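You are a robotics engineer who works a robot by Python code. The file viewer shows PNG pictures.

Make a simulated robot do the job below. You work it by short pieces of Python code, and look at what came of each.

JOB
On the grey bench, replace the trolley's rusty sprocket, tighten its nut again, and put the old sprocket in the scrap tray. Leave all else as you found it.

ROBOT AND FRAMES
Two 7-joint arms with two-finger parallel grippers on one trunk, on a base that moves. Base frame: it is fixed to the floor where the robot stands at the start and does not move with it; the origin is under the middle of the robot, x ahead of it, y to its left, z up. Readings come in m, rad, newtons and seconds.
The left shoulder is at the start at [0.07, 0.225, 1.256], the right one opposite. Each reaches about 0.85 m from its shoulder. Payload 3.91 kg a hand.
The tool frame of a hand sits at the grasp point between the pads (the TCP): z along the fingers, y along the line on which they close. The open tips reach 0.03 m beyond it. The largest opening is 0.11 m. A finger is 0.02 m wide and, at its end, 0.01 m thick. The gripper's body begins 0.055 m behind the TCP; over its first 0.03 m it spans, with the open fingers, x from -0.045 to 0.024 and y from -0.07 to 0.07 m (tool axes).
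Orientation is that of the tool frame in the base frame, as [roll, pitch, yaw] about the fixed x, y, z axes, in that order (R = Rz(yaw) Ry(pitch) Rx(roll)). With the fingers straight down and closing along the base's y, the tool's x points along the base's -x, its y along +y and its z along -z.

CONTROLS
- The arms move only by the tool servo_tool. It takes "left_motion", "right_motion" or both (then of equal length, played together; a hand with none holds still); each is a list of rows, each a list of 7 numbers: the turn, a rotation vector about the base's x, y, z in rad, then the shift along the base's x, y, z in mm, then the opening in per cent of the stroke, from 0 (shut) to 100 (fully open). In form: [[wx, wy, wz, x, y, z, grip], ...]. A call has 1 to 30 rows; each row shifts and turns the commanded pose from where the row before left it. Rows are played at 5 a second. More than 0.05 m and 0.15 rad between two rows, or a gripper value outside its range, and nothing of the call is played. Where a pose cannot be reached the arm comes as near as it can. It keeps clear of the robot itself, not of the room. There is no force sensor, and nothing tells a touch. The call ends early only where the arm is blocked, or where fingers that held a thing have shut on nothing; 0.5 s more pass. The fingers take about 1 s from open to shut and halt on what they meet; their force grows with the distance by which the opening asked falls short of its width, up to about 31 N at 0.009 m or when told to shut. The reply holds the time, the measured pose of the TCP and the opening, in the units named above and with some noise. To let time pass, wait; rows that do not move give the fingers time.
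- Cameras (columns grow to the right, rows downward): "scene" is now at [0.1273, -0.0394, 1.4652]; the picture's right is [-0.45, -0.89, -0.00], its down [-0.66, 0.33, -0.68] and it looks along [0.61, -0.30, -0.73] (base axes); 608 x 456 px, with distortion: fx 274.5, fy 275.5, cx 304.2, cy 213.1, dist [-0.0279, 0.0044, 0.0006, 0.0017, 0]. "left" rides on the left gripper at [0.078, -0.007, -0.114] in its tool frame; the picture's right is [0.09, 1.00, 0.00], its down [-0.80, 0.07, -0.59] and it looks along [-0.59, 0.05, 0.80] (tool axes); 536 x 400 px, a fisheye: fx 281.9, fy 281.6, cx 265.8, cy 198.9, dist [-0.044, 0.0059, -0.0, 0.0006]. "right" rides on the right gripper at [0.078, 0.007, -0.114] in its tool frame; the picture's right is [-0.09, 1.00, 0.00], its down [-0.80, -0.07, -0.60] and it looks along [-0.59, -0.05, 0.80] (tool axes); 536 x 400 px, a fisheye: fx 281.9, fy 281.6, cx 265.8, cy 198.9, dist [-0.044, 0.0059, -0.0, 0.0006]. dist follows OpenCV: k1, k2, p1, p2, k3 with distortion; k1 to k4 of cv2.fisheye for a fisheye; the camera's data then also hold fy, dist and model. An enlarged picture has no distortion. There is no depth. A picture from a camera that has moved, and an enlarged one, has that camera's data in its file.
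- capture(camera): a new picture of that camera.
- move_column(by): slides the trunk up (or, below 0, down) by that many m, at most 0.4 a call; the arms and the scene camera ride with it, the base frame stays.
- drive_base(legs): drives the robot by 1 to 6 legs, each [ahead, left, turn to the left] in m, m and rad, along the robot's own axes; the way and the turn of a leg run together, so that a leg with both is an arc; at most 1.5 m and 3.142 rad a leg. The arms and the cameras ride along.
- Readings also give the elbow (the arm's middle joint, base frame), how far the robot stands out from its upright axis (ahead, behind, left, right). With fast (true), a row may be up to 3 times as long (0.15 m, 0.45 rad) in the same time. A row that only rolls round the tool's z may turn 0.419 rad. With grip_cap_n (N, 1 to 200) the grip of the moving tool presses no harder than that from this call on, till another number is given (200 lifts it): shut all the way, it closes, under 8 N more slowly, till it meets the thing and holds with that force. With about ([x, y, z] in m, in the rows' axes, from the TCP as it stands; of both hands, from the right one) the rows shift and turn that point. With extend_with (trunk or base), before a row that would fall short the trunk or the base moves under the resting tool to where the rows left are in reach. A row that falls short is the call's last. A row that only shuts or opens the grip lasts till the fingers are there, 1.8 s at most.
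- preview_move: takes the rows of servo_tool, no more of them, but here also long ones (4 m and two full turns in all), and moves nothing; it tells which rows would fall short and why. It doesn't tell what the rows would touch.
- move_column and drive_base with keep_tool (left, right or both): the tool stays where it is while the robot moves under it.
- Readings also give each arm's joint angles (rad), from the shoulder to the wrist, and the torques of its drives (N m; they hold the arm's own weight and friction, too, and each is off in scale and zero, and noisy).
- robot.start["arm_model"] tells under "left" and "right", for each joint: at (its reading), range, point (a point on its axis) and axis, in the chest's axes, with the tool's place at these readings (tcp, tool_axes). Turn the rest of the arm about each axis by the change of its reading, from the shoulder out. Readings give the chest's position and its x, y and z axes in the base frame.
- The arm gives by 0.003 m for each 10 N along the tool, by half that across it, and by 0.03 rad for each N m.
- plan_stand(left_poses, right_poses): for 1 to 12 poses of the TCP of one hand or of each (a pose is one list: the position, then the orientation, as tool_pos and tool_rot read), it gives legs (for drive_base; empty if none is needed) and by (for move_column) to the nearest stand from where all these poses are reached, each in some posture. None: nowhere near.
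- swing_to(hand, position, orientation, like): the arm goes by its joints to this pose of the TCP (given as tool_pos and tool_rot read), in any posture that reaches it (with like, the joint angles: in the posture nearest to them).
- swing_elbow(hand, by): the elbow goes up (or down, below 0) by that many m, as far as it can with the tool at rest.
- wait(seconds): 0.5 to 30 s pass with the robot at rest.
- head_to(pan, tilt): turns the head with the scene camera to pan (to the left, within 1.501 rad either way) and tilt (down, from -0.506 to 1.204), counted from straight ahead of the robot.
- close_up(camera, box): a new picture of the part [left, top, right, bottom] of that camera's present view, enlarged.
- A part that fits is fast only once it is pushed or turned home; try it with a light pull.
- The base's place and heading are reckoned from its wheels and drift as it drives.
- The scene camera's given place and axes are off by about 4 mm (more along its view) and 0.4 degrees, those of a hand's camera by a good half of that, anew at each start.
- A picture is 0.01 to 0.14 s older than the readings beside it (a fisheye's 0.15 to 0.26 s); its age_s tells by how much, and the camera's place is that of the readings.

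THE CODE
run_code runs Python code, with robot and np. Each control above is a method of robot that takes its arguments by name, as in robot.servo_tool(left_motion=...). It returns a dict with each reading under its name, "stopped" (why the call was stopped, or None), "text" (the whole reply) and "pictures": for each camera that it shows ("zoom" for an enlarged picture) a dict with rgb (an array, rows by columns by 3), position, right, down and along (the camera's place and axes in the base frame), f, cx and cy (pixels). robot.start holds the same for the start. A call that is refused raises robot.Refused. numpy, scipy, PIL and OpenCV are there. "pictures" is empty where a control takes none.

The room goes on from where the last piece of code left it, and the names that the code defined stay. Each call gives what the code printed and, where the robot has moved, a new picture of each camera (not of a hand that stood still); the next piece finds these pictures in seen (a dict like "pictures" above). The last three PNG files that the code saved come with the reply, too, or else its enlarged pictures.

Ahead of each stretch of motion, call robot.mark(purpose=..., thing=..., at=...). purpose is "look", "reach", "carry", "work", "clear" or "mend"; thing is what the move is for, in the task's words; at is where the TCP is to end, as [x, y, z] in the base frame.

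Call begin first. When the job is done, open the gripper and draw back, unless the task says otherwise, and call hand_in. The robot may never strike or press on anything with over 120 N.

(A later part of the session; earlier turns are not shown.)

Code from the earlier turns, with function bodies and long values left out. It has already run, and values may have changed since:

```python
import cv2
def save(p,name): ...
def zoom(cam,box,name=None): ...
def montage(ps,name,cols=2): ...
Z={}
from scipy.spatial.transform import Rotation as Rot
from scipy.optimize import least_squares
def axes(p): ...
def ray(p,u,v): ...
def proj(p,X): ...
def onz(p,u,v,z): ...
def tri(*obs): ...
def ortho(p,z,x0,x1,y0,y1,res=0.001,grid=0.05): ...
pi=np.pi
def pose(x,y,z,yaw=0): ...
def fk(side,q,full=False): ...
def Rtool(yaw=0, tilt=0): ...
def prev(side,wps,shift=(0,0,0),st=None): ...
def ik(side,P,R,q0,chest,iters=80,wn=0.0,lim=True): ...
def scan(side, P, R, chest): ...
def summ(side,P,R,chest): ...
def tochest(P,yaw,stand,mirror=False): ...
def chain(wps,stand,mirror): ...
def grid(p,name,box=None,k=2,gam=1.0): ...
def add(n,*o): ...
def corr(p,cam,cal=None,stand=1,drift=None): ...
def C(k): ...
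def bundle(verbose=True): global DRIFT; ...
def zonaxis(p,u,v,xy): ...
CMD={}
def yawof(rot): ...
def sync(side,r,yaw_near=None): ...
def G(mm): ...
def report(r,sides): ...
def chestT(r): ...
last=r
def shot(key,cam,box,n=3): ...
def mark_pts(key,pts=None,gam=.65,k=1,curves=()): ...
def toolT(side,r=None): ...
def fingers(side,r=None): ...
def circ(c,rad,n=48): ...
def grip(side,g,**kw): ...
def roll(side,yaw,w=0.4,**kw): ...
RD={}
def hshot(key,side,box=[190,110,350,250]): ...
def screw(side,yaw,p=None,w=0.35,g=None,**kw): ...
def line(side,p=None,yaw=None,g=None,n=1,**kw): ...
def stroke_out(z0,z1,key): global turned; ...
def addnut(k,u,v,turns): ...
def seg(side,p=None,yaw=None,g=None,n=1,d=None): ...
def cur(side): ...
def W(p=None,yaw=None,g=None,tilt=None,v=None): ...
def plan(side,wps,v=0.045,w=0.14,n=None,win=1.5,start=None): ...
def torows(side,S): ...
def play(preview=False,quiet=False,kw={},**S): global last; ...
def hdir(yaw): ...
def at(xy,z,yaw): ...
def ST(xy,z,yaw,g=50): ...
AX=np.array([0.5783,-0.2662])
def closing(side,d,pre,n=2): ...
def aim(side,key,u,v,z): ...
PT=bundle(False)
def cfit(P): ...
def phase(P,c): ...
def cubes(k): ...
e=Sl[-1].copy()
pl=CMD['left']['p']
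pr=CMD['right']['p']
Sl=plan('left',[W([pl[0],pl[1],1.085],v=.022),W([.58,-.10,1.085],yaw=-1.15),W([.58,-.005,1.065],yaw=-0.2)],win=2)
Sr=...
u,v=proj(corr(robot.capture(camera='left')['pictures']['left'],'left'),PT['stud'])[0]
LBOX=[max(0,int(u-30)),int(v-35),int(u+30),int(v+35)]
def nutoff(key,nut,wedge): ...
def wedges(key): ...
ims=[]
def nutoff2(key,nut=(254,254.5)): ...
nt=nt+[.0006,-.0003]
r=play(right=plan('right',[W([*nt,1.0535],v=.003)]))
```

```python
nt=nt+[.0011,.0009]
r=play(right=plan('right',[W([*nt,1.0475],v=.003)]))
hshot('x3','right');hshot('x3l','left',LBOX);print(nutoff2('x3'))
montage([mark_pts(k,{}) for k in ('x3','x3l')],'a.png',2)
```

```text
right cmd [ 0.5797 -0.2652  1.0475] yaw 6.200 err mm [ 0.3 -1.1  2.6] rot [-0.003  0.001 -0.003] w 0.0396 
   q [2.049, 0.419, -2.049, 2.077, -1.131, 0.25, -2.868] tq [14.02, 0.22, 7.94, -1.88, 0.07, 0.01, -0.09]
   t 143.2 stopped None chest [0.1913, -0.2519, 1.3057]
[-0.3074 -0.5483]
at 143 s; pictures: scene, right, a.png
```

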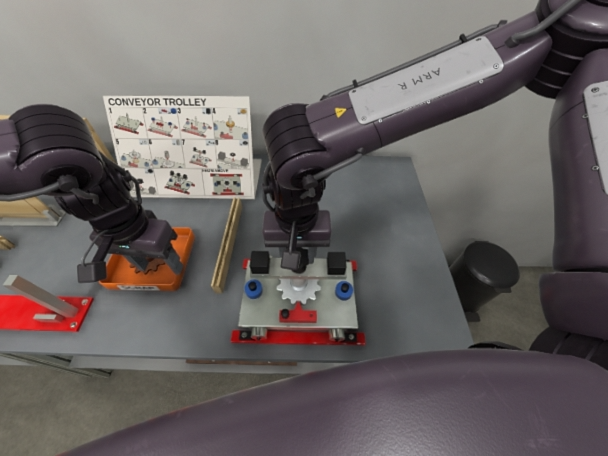

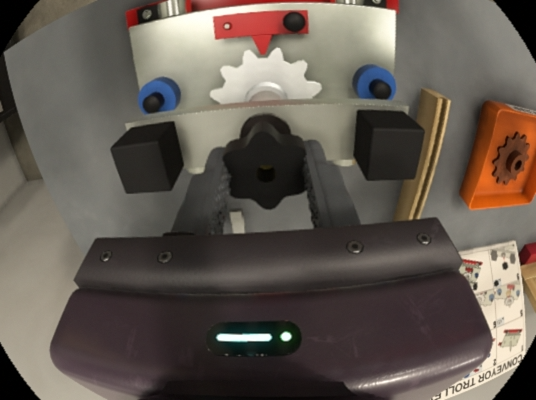

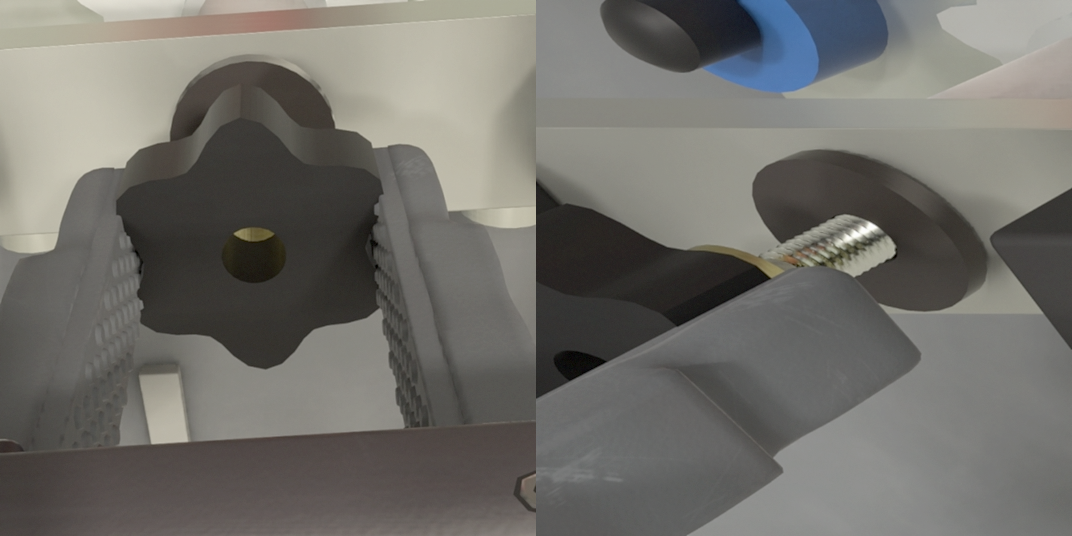

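```python
r=play(right=seg('right',[*nt,1.042],n=2))
if r['right_tool_pos'][2]-1.042<0.004: r=play(right=seg('right',[*nt,1.0345],n=3))
hshot('x4','right');hshot('x4l','left',LBOX);print(nutoff2('x4'))
montage([mark_pts(k,{}) for k in ('x4','x4l','u4b')],'a.png',3)
```

```text
right cmd [ 0.5797 -0.2652  1.042 ] yaw 6.200 err mm [-1.4 -0.9 -0.2] rot [-0.003  0.002 -0.003] w 0.0396 
   q [2.033, 0.415, -2.059, 2.075, -1.122, 0.234, -2.868] tq [14.91, 0.73, 7.89, -1.68, 0.09, 0.0, -0.13]
   t 143.9 stopped None chest [0.1913, -0.2519, 1.3057]
right cmd [ 0.5797 -0.2652  1.0345] yaw 6.200 err mm [-0.8 -0.6  2.6] rot [-0.003  0.002 -0.003] w 0.0396 
   q [2.021, 0.408, -2.066, 2.063, -1.117, 0.223, -2.875] tq [13.17, 0.09, 6.84, -2.82, 0.41, -0.48, -0.14]
   t 144.8 stopped None chest [0.1902, -0.2524, 1.307]
[ 0.0575 -0.2811]
at 145 s; pictures: scene, right, a.png
```

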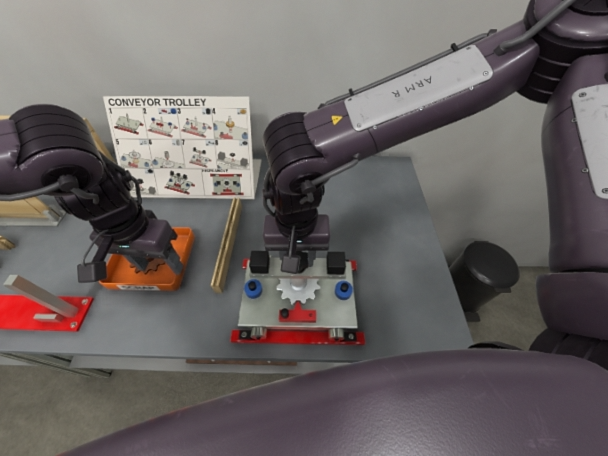

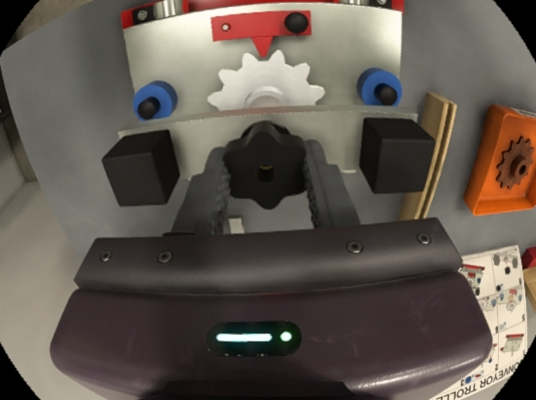

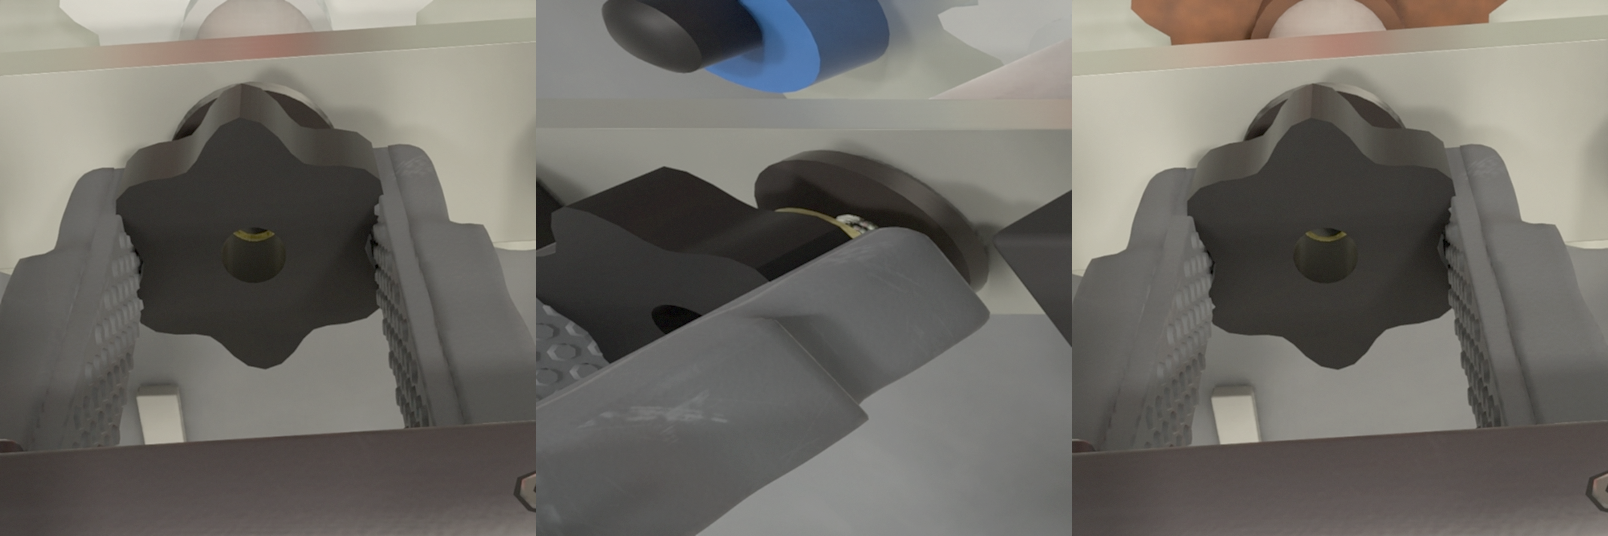

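```python
robot.mark(purpose='work',thing="trolley's nut",at=[.5785,-.2658,1.031])
AXN=np.array([.5786,-.2658]);YE=0.6
r=screw('right',YE,[*AXN,1.0330]); tin=6.2-YE
hshot('y1','right');hshot('y1l','left',LBOX)
montage([mark_pts(k,{}) for k in ('y1','y1l','u4a')],'a.png',3)
```

```text
right cmd [ 0.5786 -0.2658  1.033 ] yaw 0.600 err mm [-0.3  1.   2.7] rot [-0.005 -0.003  0.002] w 0.0396 
   q [1.923, 0.45, -1.962, 2.058, -1.223, 0.168, 2.695] tq [11.78, 0.11, 6.84, -0.27, 0.28, 0.3, -0.07]
   t 148.5 stopped None chest [0.1906, -0.2518, 1.3051]
at 149 s; pictures: scene, right, a.png
```

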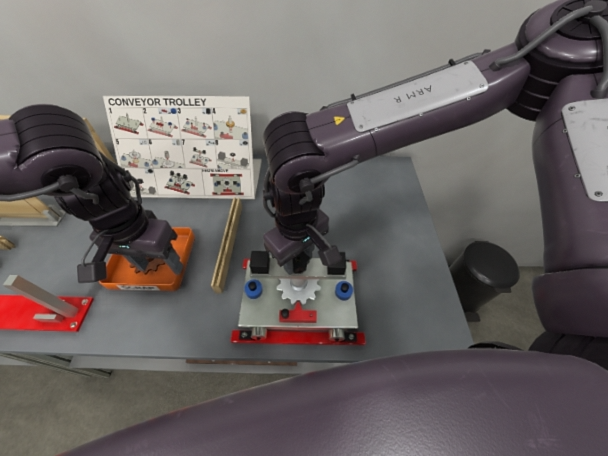

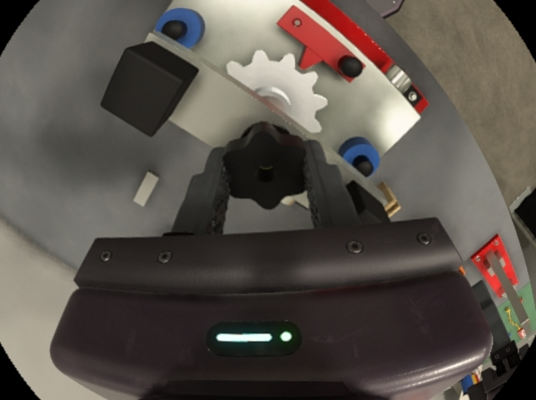

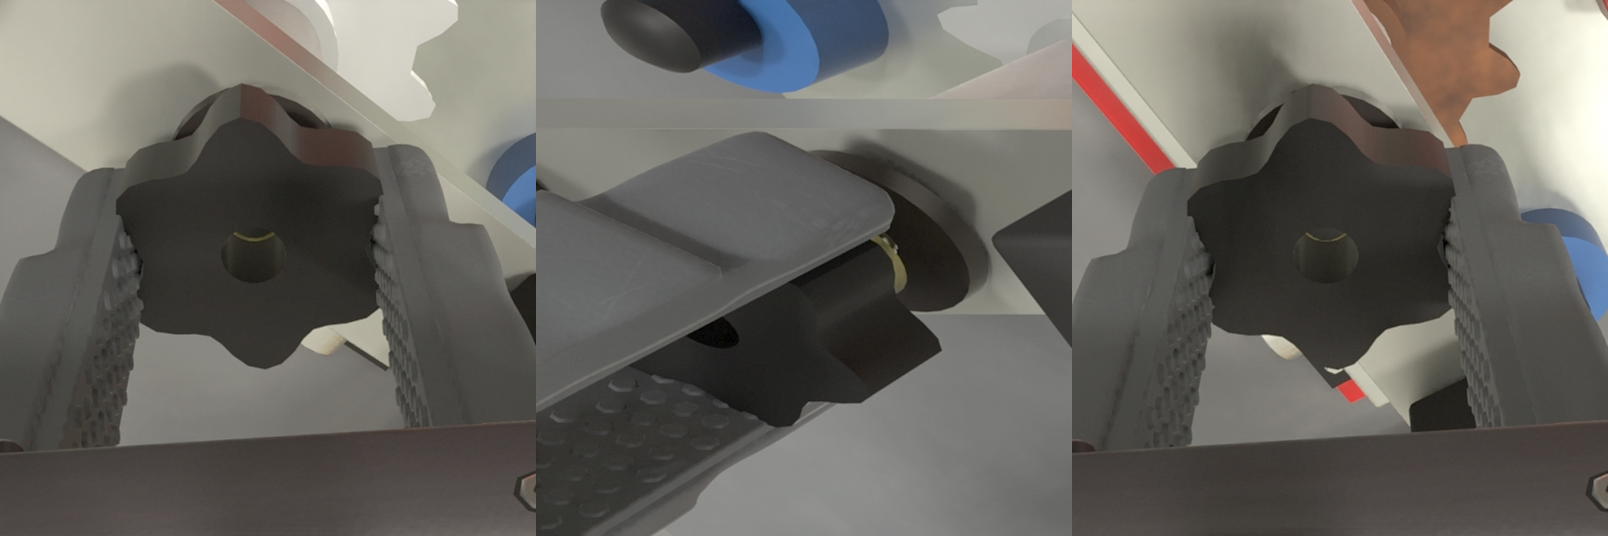

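```python
def regrip(z0,yaw):
    line('right',[*AXN,z0],g=G(56),quiet=True)
    if last['right_gripper_width']<0.052: grip('right',G(56),quiet=True)
    assert last['right_gripper_width']>0.052
    screw('right',yaw,[*AXN,z0],w=0.4,quiet=True)
    grip('right',0)
def stroke_in(z0,z1,key):
    global tin
    regrip(z0,YE+5*pi/3); hshot(key+'a','right')
    screw('right',YE,[*AXN,z1]); hshot(key+'b','right'); tin+=5*pi/3; hshot(key+'l','left',LBOX)
stroke_in(1.0352,1.0337,'y2')
stroke_in(1.0340,1.0325,'y3'); print(tin/2/pi)
montage([mark_pts(k,{}) for k in ('y2a','y2b','y2l','y3a','y3b','y3l')],'a.png',3)
```

```text
right cmd [ 0.5786 -0.2658  1.0352] yaw 5.836 err mm [-1.9  1.2  1. ] rot [-0.009  0.004  0.004] w 0.0398 
   q [2.204, 0.295, -2.265, 2.094, -0.876, 0.307, -2.431] tq [13.74, 1.47, 5.93, -2.04, 0.07, 0.08, -0.12]
   t 153.6 stopped None chest [0.1906, -0.2517, 1.3054]
right cmd [ 0.5786 -0.2658  1.0337] yaw 0.600 err mm [-0.5  0.1  0.3] rot [-0.008 -0.004 -0.   ] w 0.0397 
   q [1.878, 0.461, -1.92, 2.056, -1.267, 0.14, 2.688] tq [13.75, 0.06, 8.7, -0.85, 0.69, -0.01, -0.08]
   t 157.2 stopped None chest [0.1905, -0.2523, 1.3056]
right cmd [ 0.5786 -0.2658  1.034 ] yaw 5.836 err mm [0.  1.1 1.9] rot [-0.006  0.001  0.004] w 0.0396 
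   q [2.213, 0.291, -2.278, 2.098, -0.862, 0.304, -2.428] tq [13.23, 1.67, 5.9, -2.17, 0.16, 0.24, -0.19]
   t 162.2 stopped None chest [0.1907, -0.2517, 1.3054]
right cmd [ 0.5786 -0.2658  1.0325] yaw 0.600 err mm [-0.5 -1.2  2.4] rot [-0.006 -0.003 -0.   ] w 0.0396 
   q [1.887, 0.457, -1.927, 2.054, -1.258, 0.147, 2.69] tq [12.44, 0.03, 7.49, -0.71, 0.64, 0.32, -0.1]
   t 165.6 stopped None chest [0.1915, -0.251, 1.3052]
2.5579343479812806
at 166 s; pictures: scene, a.png
```

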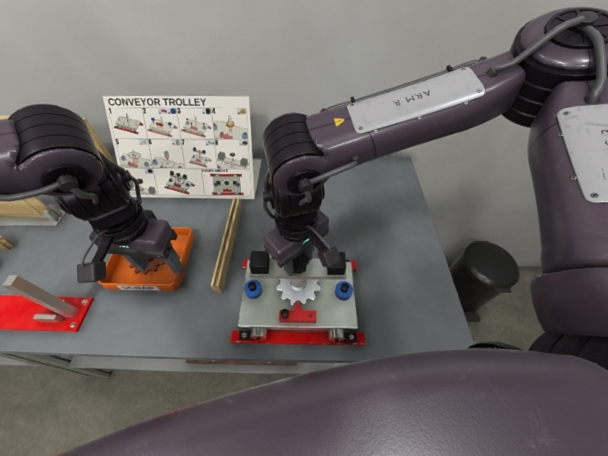

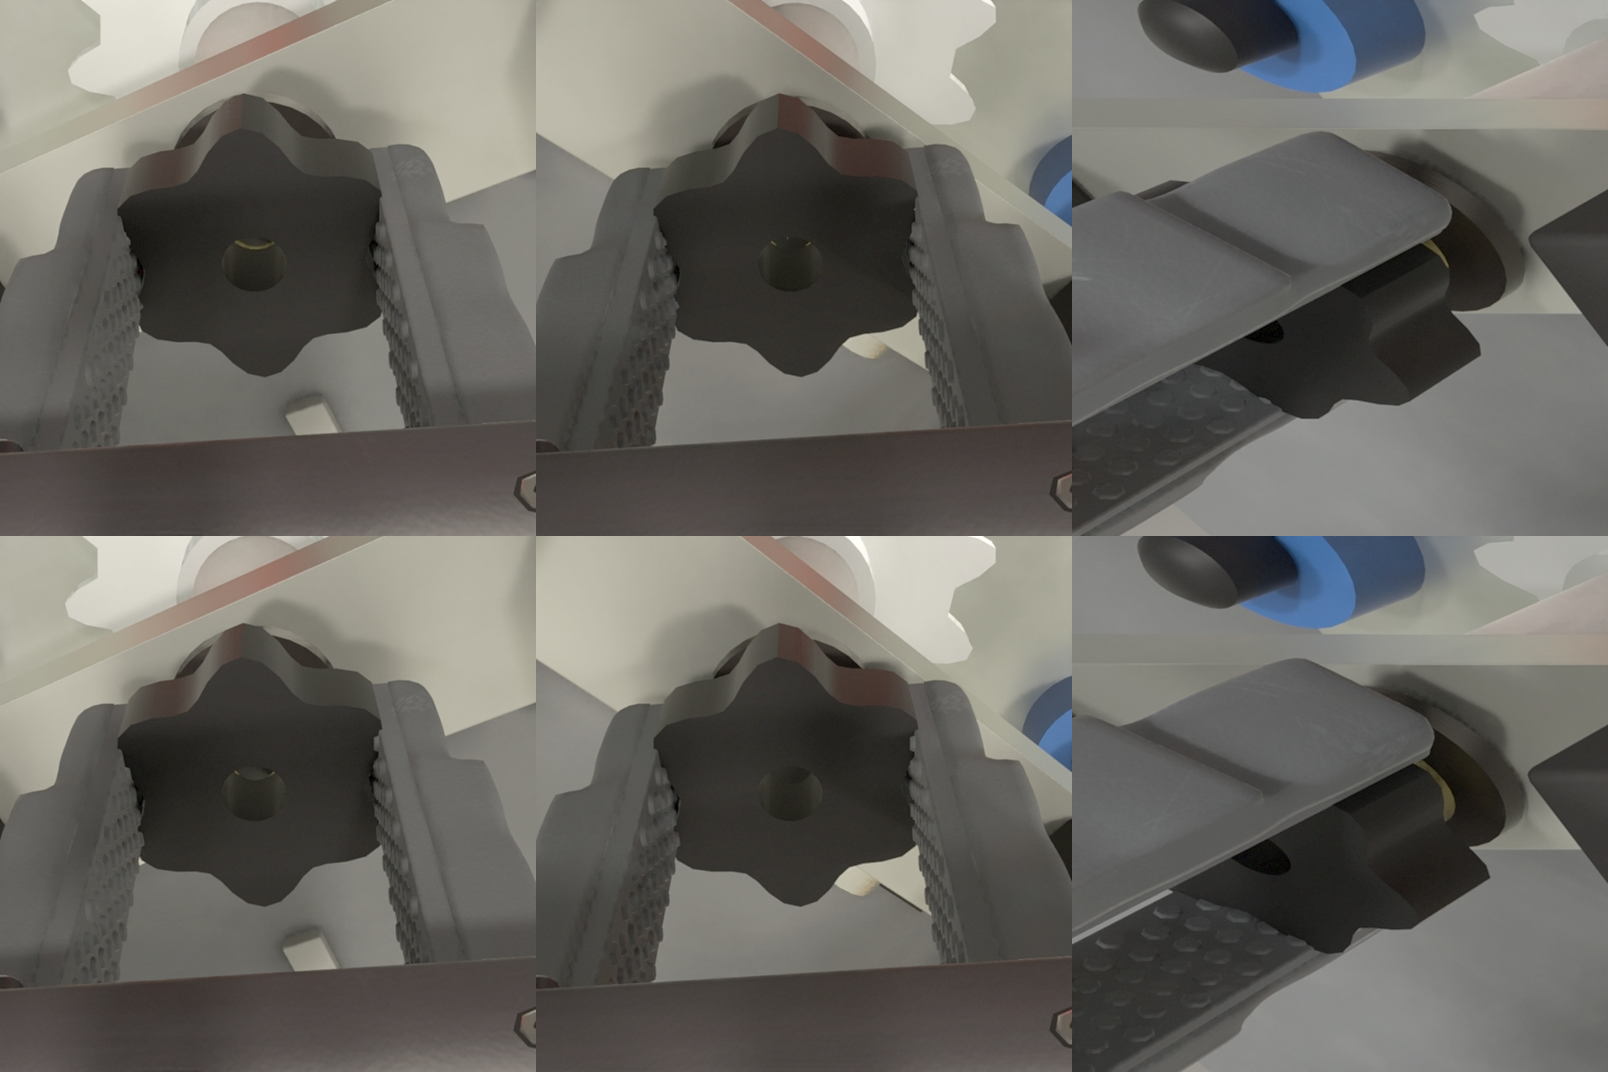

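```python
def tq7(): return last['right_joint torques'][6]+0.12
def lag(): return (Rot.from_euler('xyz',last['right_tool_rot'])*CMD['right']['R'].inv()).as_rotvec()[2]
def turn_in(steps,thr=0.2):
    global tin
    for a in steps:
        c=CMD['right']; screw('right',c['yaw']-a,c['p']-[0,0,a/2/pi*.0015],quiet=True); tin+=a
        print('turns %.3f yaw %.2f tq %.2f lag %.3f w %.4f z %.4f'%(tin/2/pi,CMD['right']['yaw'],tq7(),lag(),last['right_gripper_width'],last['right_tool_pos'][2]))
        if abs(tq7())>thr or last['right_gripper_width']>0.0406: return True
    return False
regrip(1.0315,YE+5*pi/3); hshot('y4a','right')
print(turn_in([3.15,1.05,5*pi/3-4.2]))
hshot('y4b','right');hshot('y4l','left',LBOX)
montage([mark_pts(k,{}) for k in ('y4a','y4b','y4l','n0')],'a.png',2)
```

```text
right cmd [ 0.5786 -0.2658  1.0315] yaw 5.836 err mm [-1.   0.4  1.3] rot [-0.007  0.003  0.005] w 0.0397 
   q [2.206, 0.283, -2.281, 2.094, -0.859, 0.298, -2.424] tq [14.47, 1.57, 6.6, -2.55, -0.02, 0.08, -0.09]
   t 171.0 stopped None chest [0.1904, -0.2507, 1.3054]
turns 3.059 yaw 2.69 tq 0.07 lag -0.001 w 0.0397 z 1.0312
turns 3.226 yaw 1.64 tq 0.02 lag 0.002 w 0.0397 z 1.0298
turns 3.391 yaw 0.60 tq 0.06 lag -0.003 w 0.0397 z 1.0308
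False
at 175 s; pictures: scene, right, a.png
```

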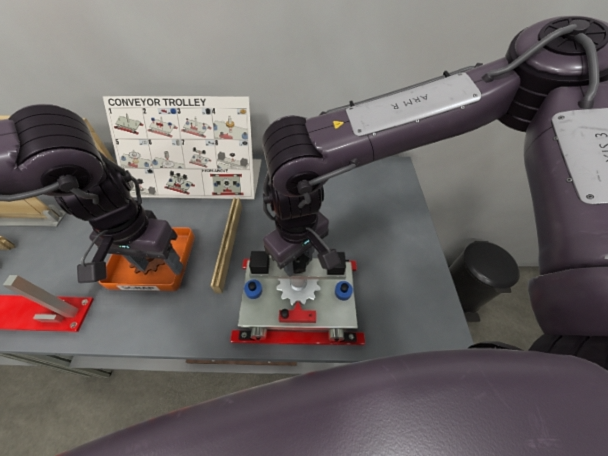

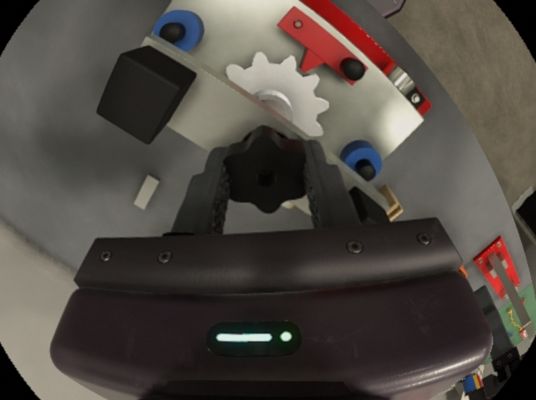

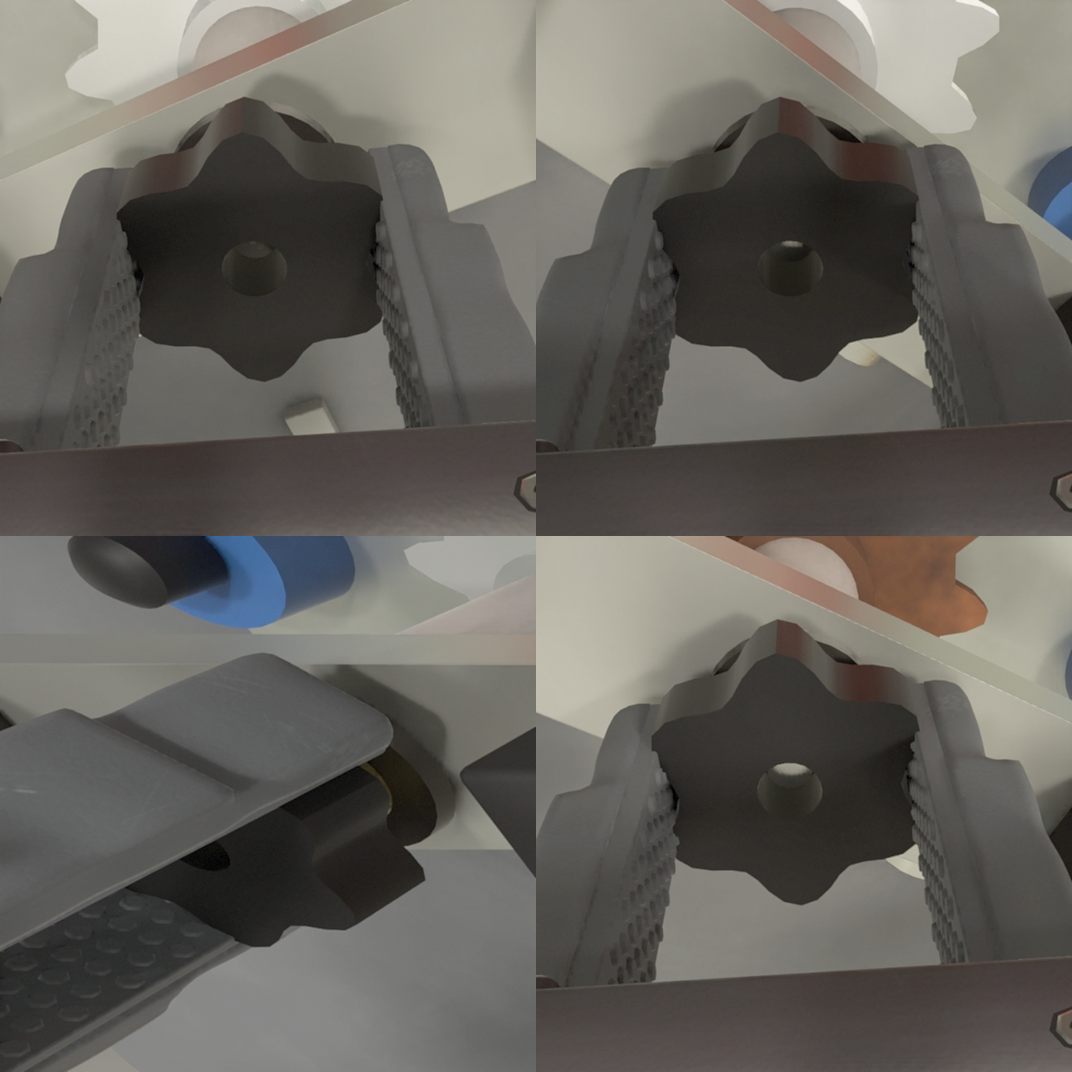

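```python
regrip(1.0310,YE+5*pi/3); hshot('y5a','right')
print(turn_in([0.7]+[0.4]*11))
hshot('y5b','right');hshot('y5l','left',LBOX)
montage([mark_pts(k,{}) for k in ('y5a','y5b','y5l','n0')],'a.png',2)
```

```text
right cmd [ 0.5786 -0.2658  1.031 ] yaw 5.836 err mm [-1.1 -0.8  0.9] rot [-0.006 -0.005  0.004] w 0.0397 
   q [2.225, 0.272, -2.302, 2.1, -0.829, 0.3, -2.414] tq [13.6, 0.53, 5.89, -2.43, -0.12, 0.09, -0.04]
   t 180.5 stopped None chest [0.1914, -0.2512, 1.3049]
turns 3.503 yaw 5.14 tq 0.10 lag -0.005 w 0.0397 z 1.0318
turns 3.566 yaw 4.74 tq 0.06 lag -0.001 w 0.0397 z 1.0317
turns 3.630 yaw 4.34 tq 0.04 lag -0.002 w 0.0397 z 1.0316
turns 3.694 yaw 3.94 tq 0.02 lag -0.004 w 0.0397 z 1.0329
turns 3.757 yaw 3.54 tq 0.04 lag 0.001 w 0.0397 z 1.0328
turns 3.821 yaw 3.14 tq 0.05 lag -0.000 w 0.0397 z 1.0327
turns 3.885 yaw 2.74 tq 0.04 lag -0.002 w 0.0397 z 1.0326
turns 3.948 yaw 2.34 tq 0.06 lag -0.002 w 0.0397 z 1.0309
turns 4.012 yaw 1.94 tq 0.21 lag 0.003 w 0.0397 z 1.0308
True
at 188 s; pictures: scene, right, a.png
```

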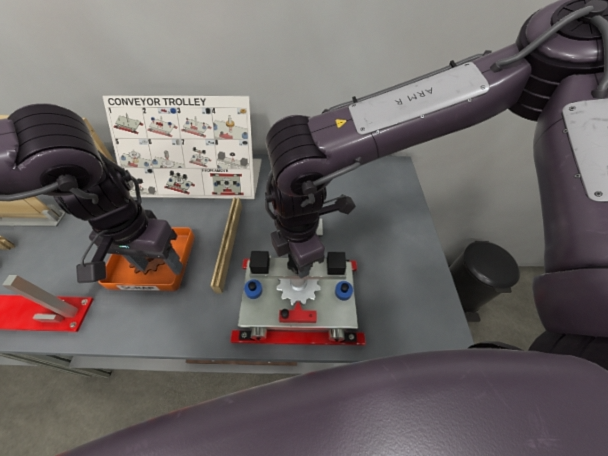

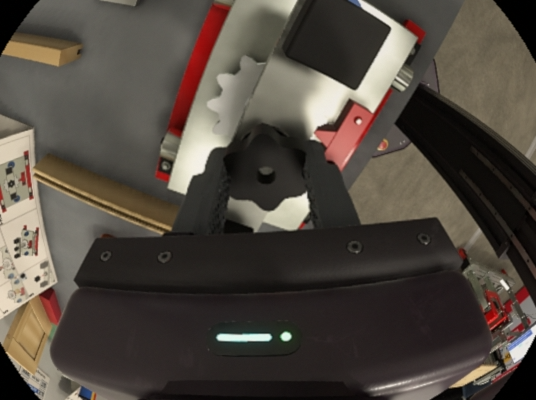

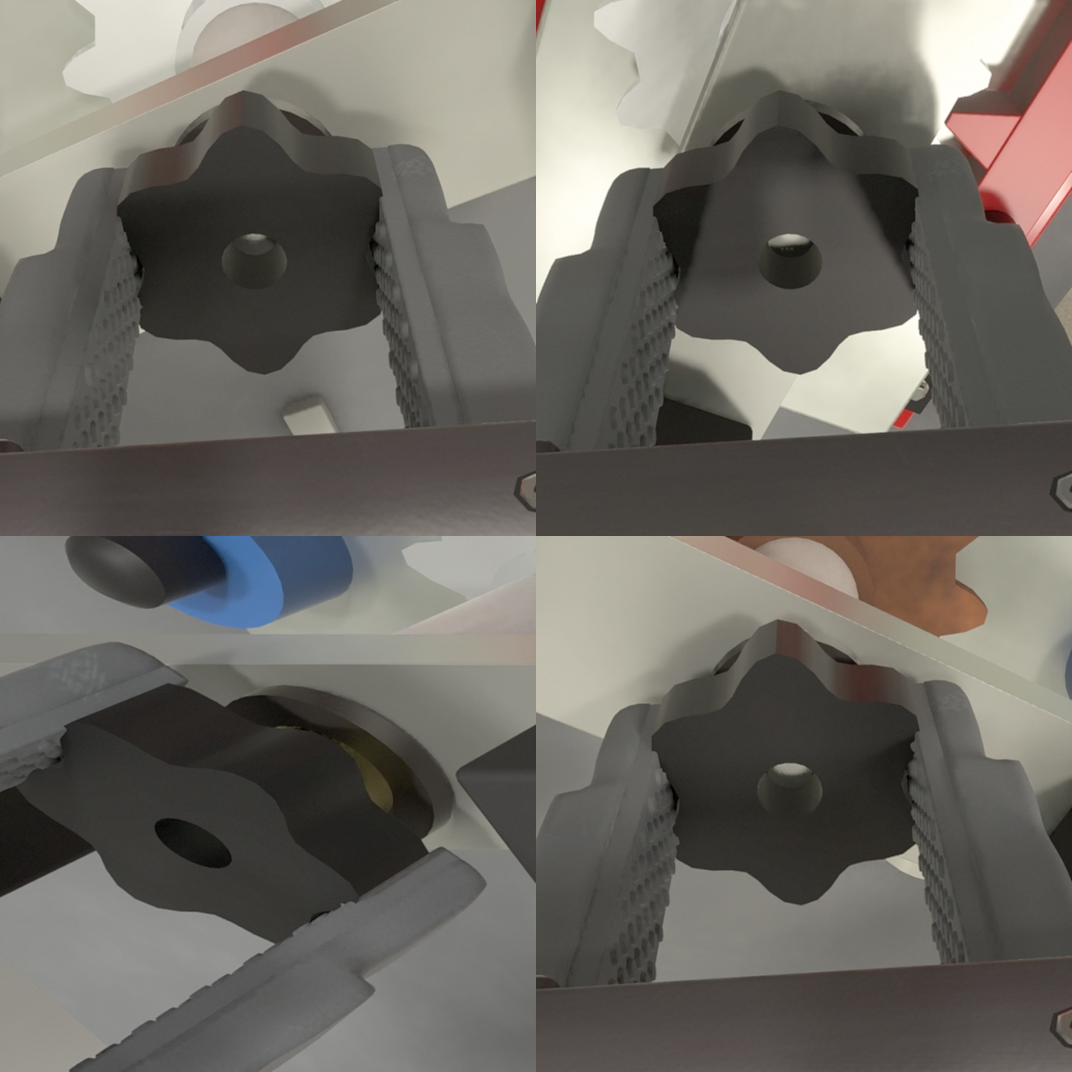

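```python
print(turn_in([0.15]*6,thr=0.7))
hshot('y6b','right');hshot('y6l','left',LBOX);shot('y6s','scene',[243,225,353,305],1)
montage([mark_pts(k,{}) for k in ('y5b','y6b','y6l','y6s')],'a.png',2)
```

```text
turns 4.036 yaw 1.79 tq 0.37 lag 0.013 w 0.0397 z 1.0308
turns 4.060 yaw 1.64 tq 0.65 lag 0.019 w 0.0397 z 1.0308
turns 4.084 yaw 1.49 tq 0.96 lag 0.031 w 0.0397 z 1.0308
True
at 189 s; pictures: scene, right, a.png
```

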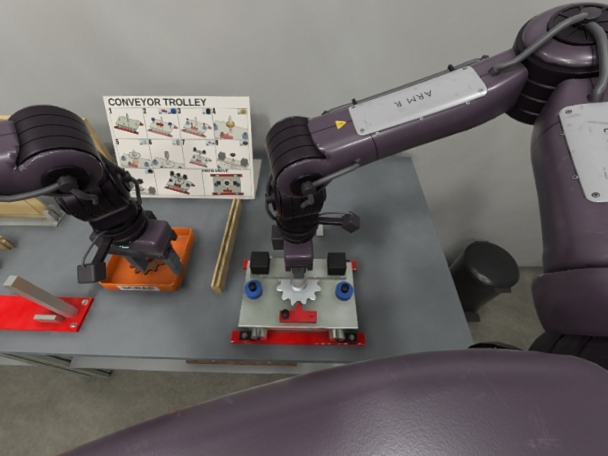

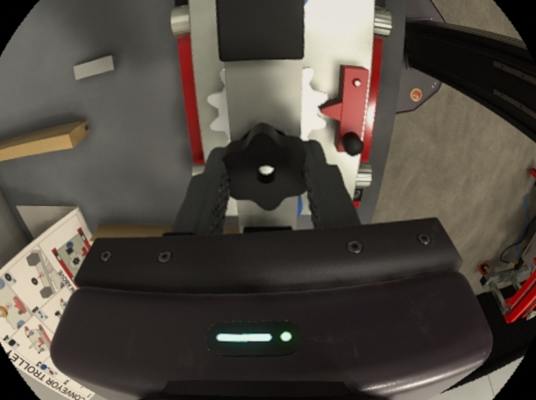

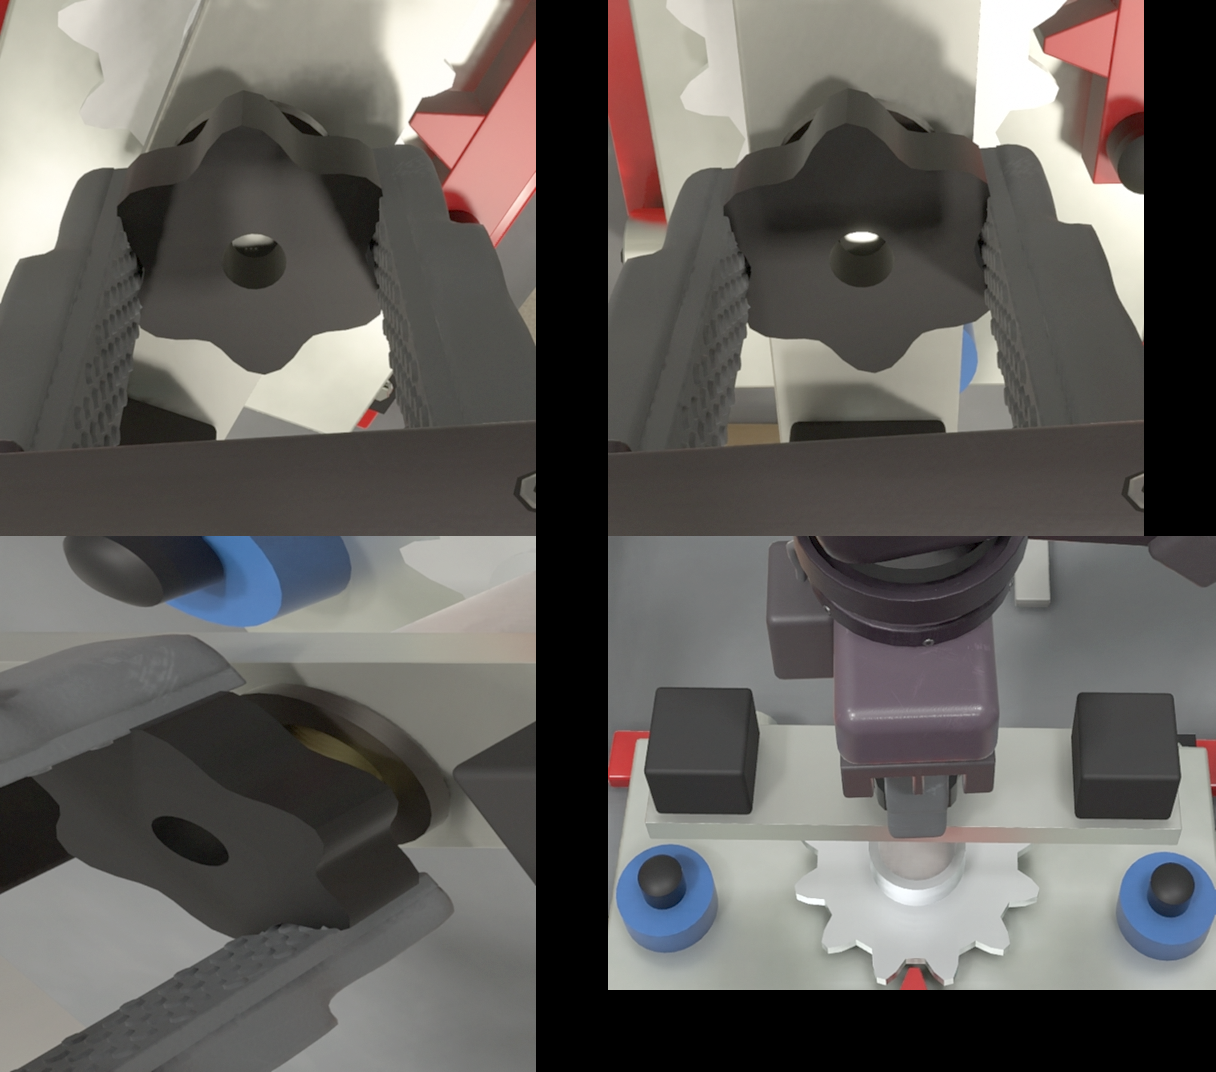

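```python
print(turn_in([0.14]*2,thr=1.35))
hshot('y7b','right');shot('y7s','scene',[243,225,353,305],1)
montage([mark_pts(k,{}) for k in ('y6b','y7b','y7s')],'a.png',3)
```

```text
turns 4.106 yaw 1.35 tq 1.28 lag 0.041 w 0.0398 z 1.0319
turns 4.128 yaw 1.21 tq 1.49 lag 0.049 w 0.0413 z 1.0319
True
at 190 s; pictures: scene, right, a.png
```

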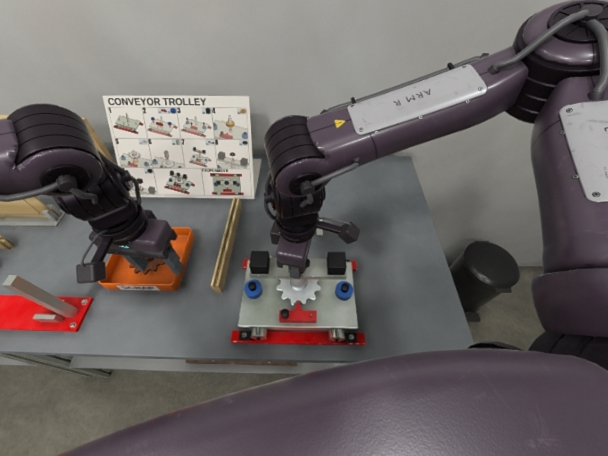

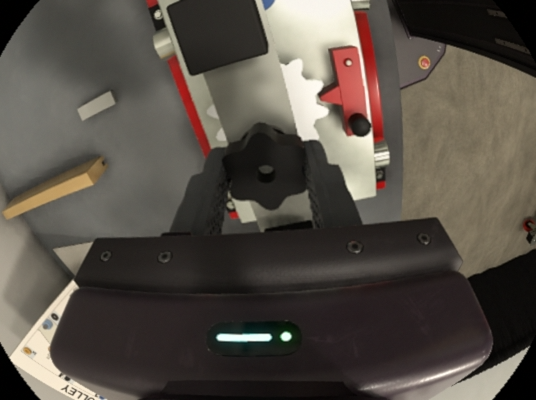

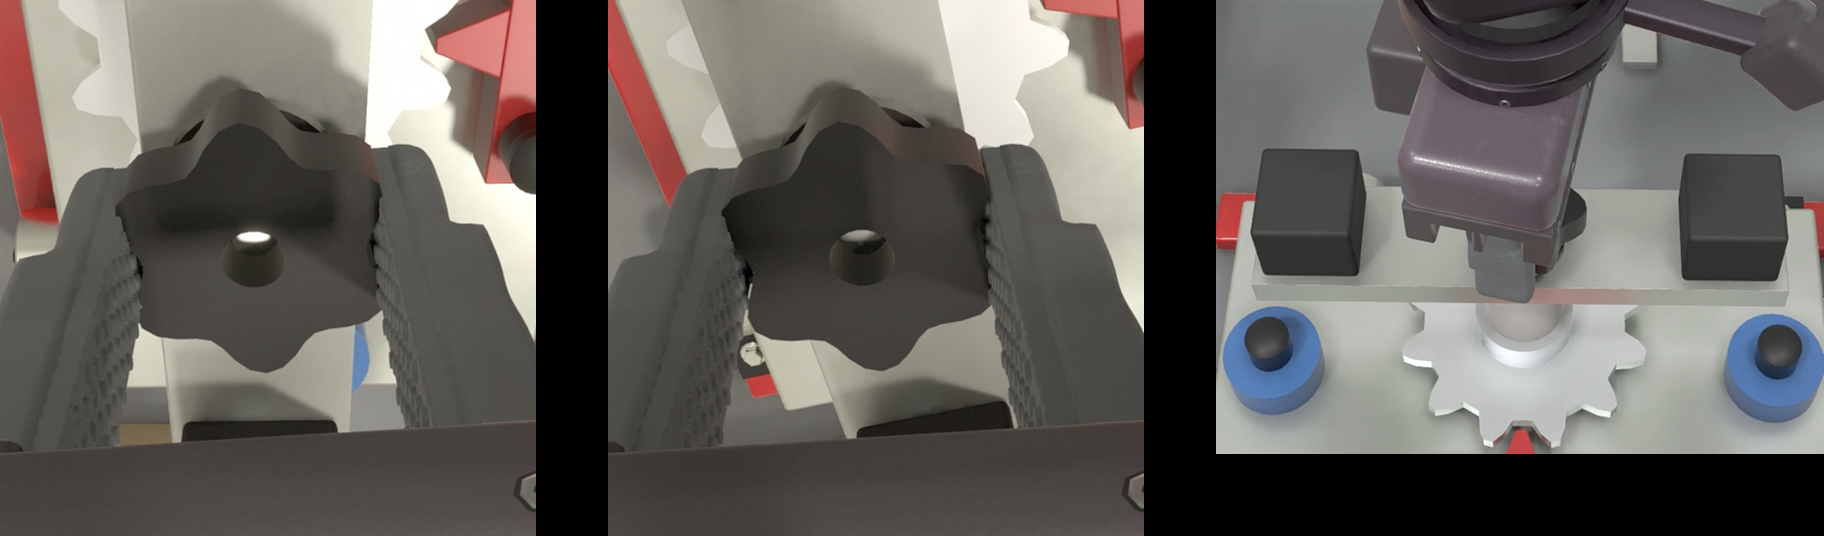

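```python
robot.mark(purpose='clear',thing="trolley's nut",at=[.58,-.47,1.12])
r=grip('right',G(62)); assert r['right_gripper_width']>0.056
pr=CMD['right']['p']
Sr=plan('right',[W([pr[0],pr[1],1.09],v=.025),W([.58,-.47,1.12],g=100)],v=.04,win=2);Sl=plan('left',[W(g=100)],n=len(Sr))
play(right=Sr,left=Sl,preview=True); r=play(right=Sr,left=Sl)
shot('f1','scene',[243,240,353,322],1);shot('f4','scene',[267,245,327,290],1);shot('fw','scene',[80,130,480,380],1);hshot('fl','left',[0,90,110,230])
montage([Z['t1'],Z['f1'],Z['t4'],Z['f4']],'a.png',2);montage([Z['tw'],Z['fw'],Z['fl']],'b.png',2)
```

```text
right cmd [ 0.5786 -0.2658  1.0299] yaw 1.206 err mm [-1.5  0.   2.3] rot [-0.004 -0.005  0.008] w 0.0622 
   q [1.908, 0.452, -1.958, 2.059, -1.225, 0.152, 2.082] tq [14.24, 0.83, 8.17, -1.06, -0.06, -0.01, -0.1]
   t 191.2 stopped None chest [0.1909, -0.2503, 1.3044]
10 every row is in reach
right cmd [ 0.58 -0.47  1.12] yaw 1.206 err mm [-0.2 -0.9  1.9] rot [-0.003 -0.005  0.006] w 0.1076 
   q [2.473, 1.152, -2.257, 2.311, -1.466, 0.344, 1.566] tq [9.23, -5.34, 7.37, -2.3, 0.01, 0.02, -0.12]
left cmd [ 0.58  -0.005  1.065] yaw -0.200 err mm [-1.5  2.5 -0.8] rot [-0.002  0.002  0.003] w 0.1092 
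   q [2.063, 0.789, -2.08, 2.053, -1.283, 0.234, 2.435] tq [11.55, -1.41, 8.87, -3.2, -0.02, -0.01, -0.06]
   t 194.1 stopped None chest [0.1914, -0.2525, 1.3054]
at 194 s; pictures: scene, right, left, a.png, b.png
```

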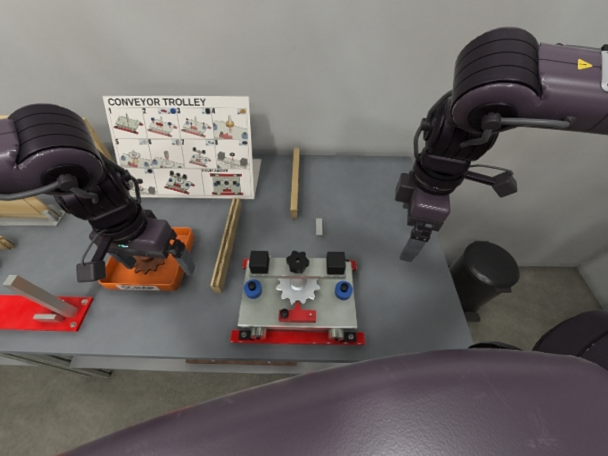

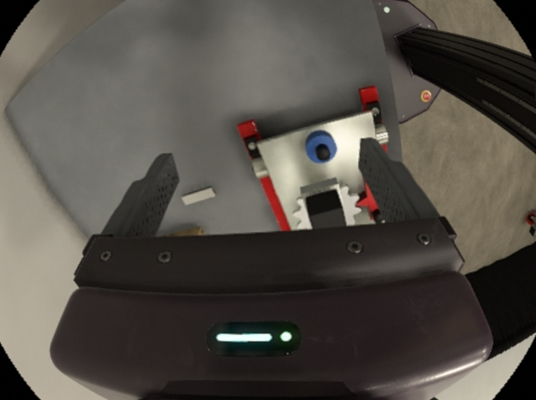

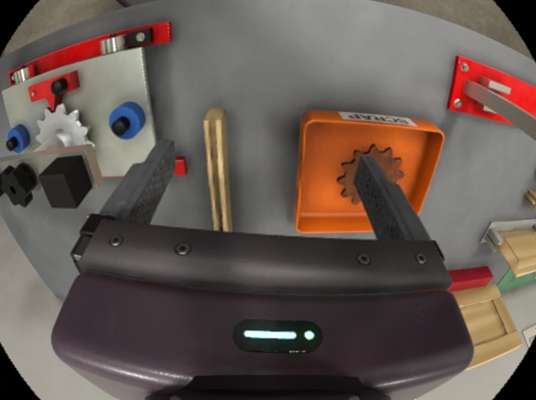

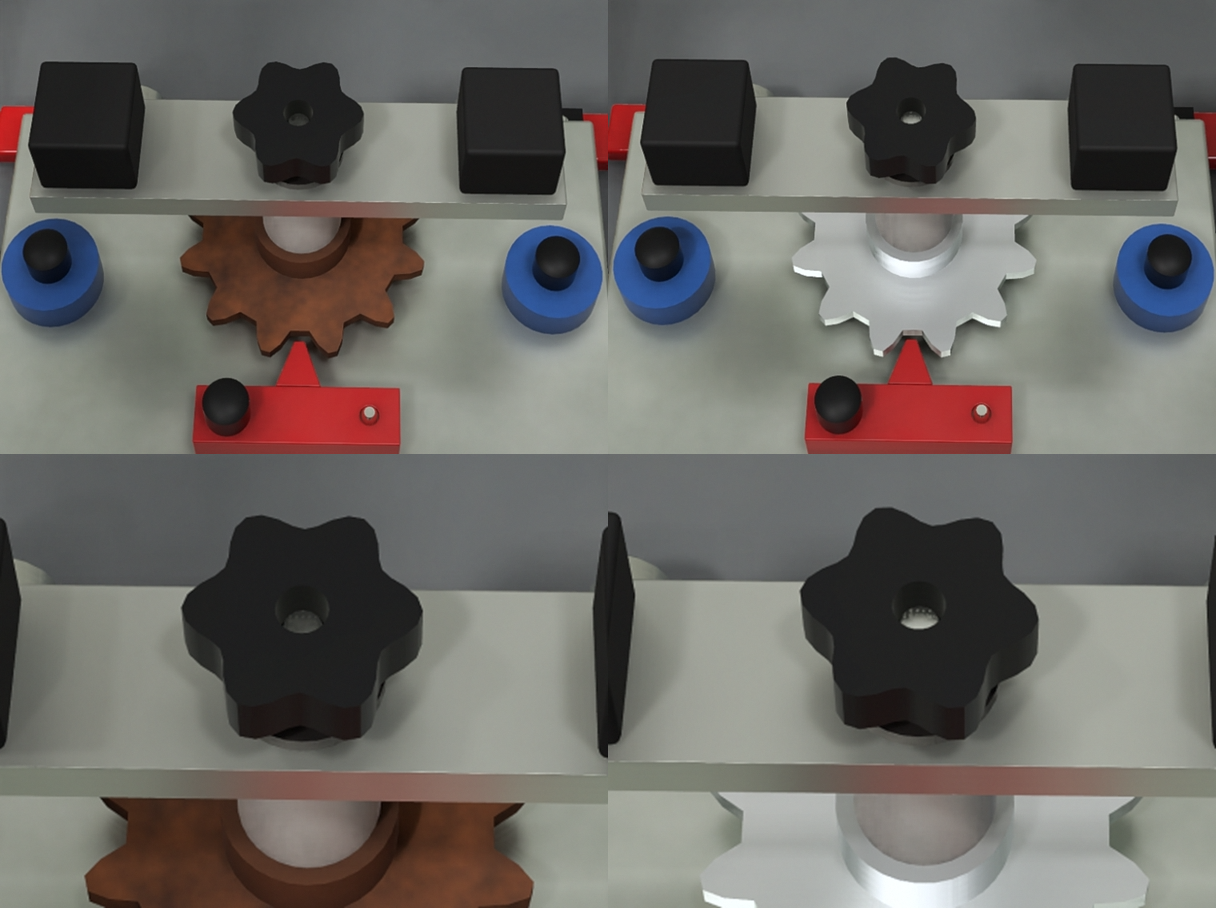

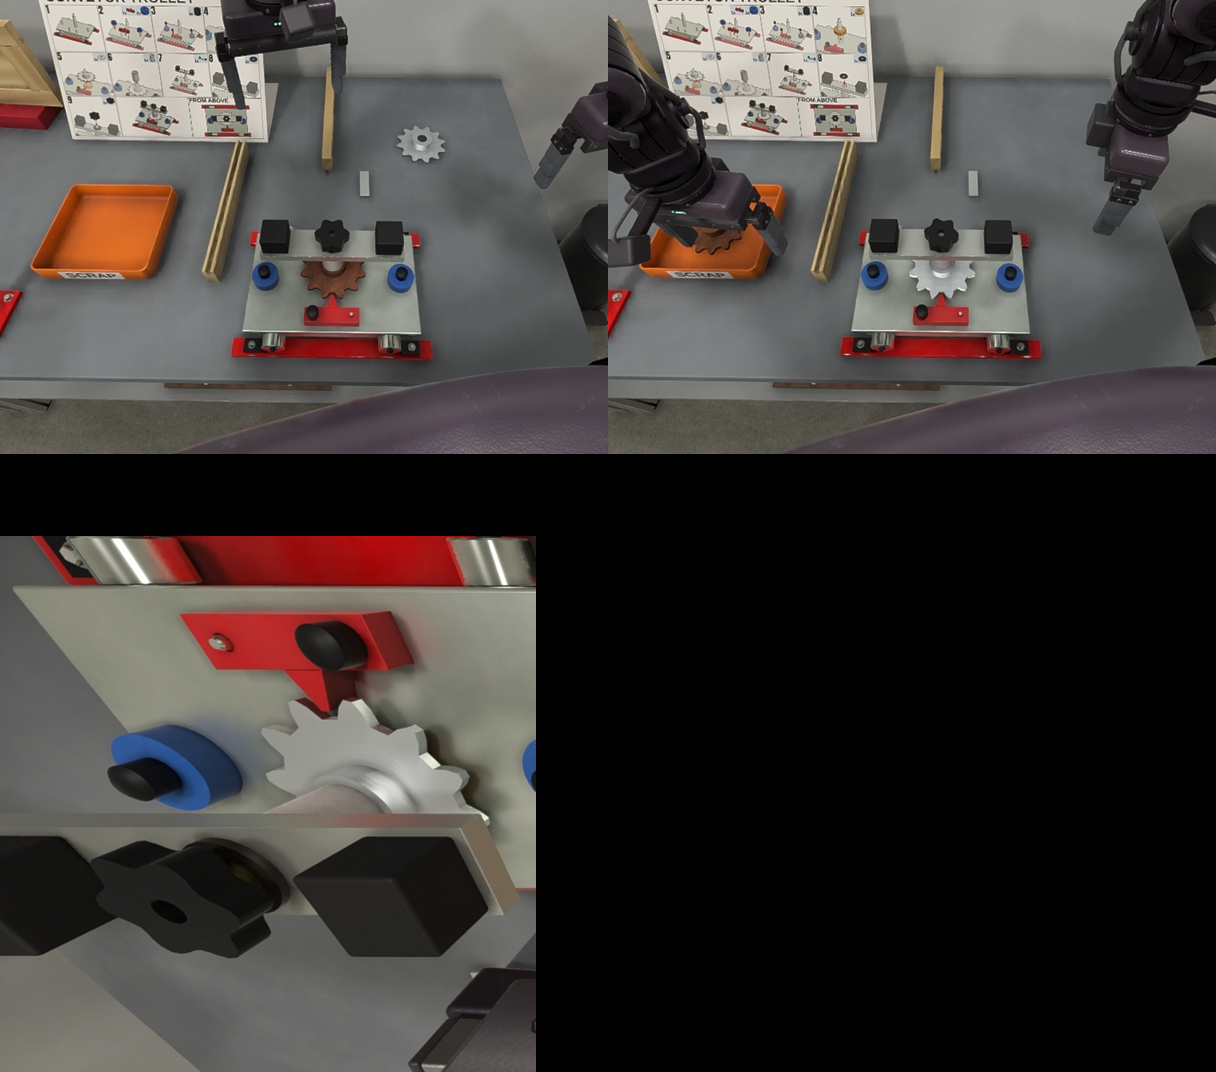

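Request:
hand_in()

```text
Handed in.
```

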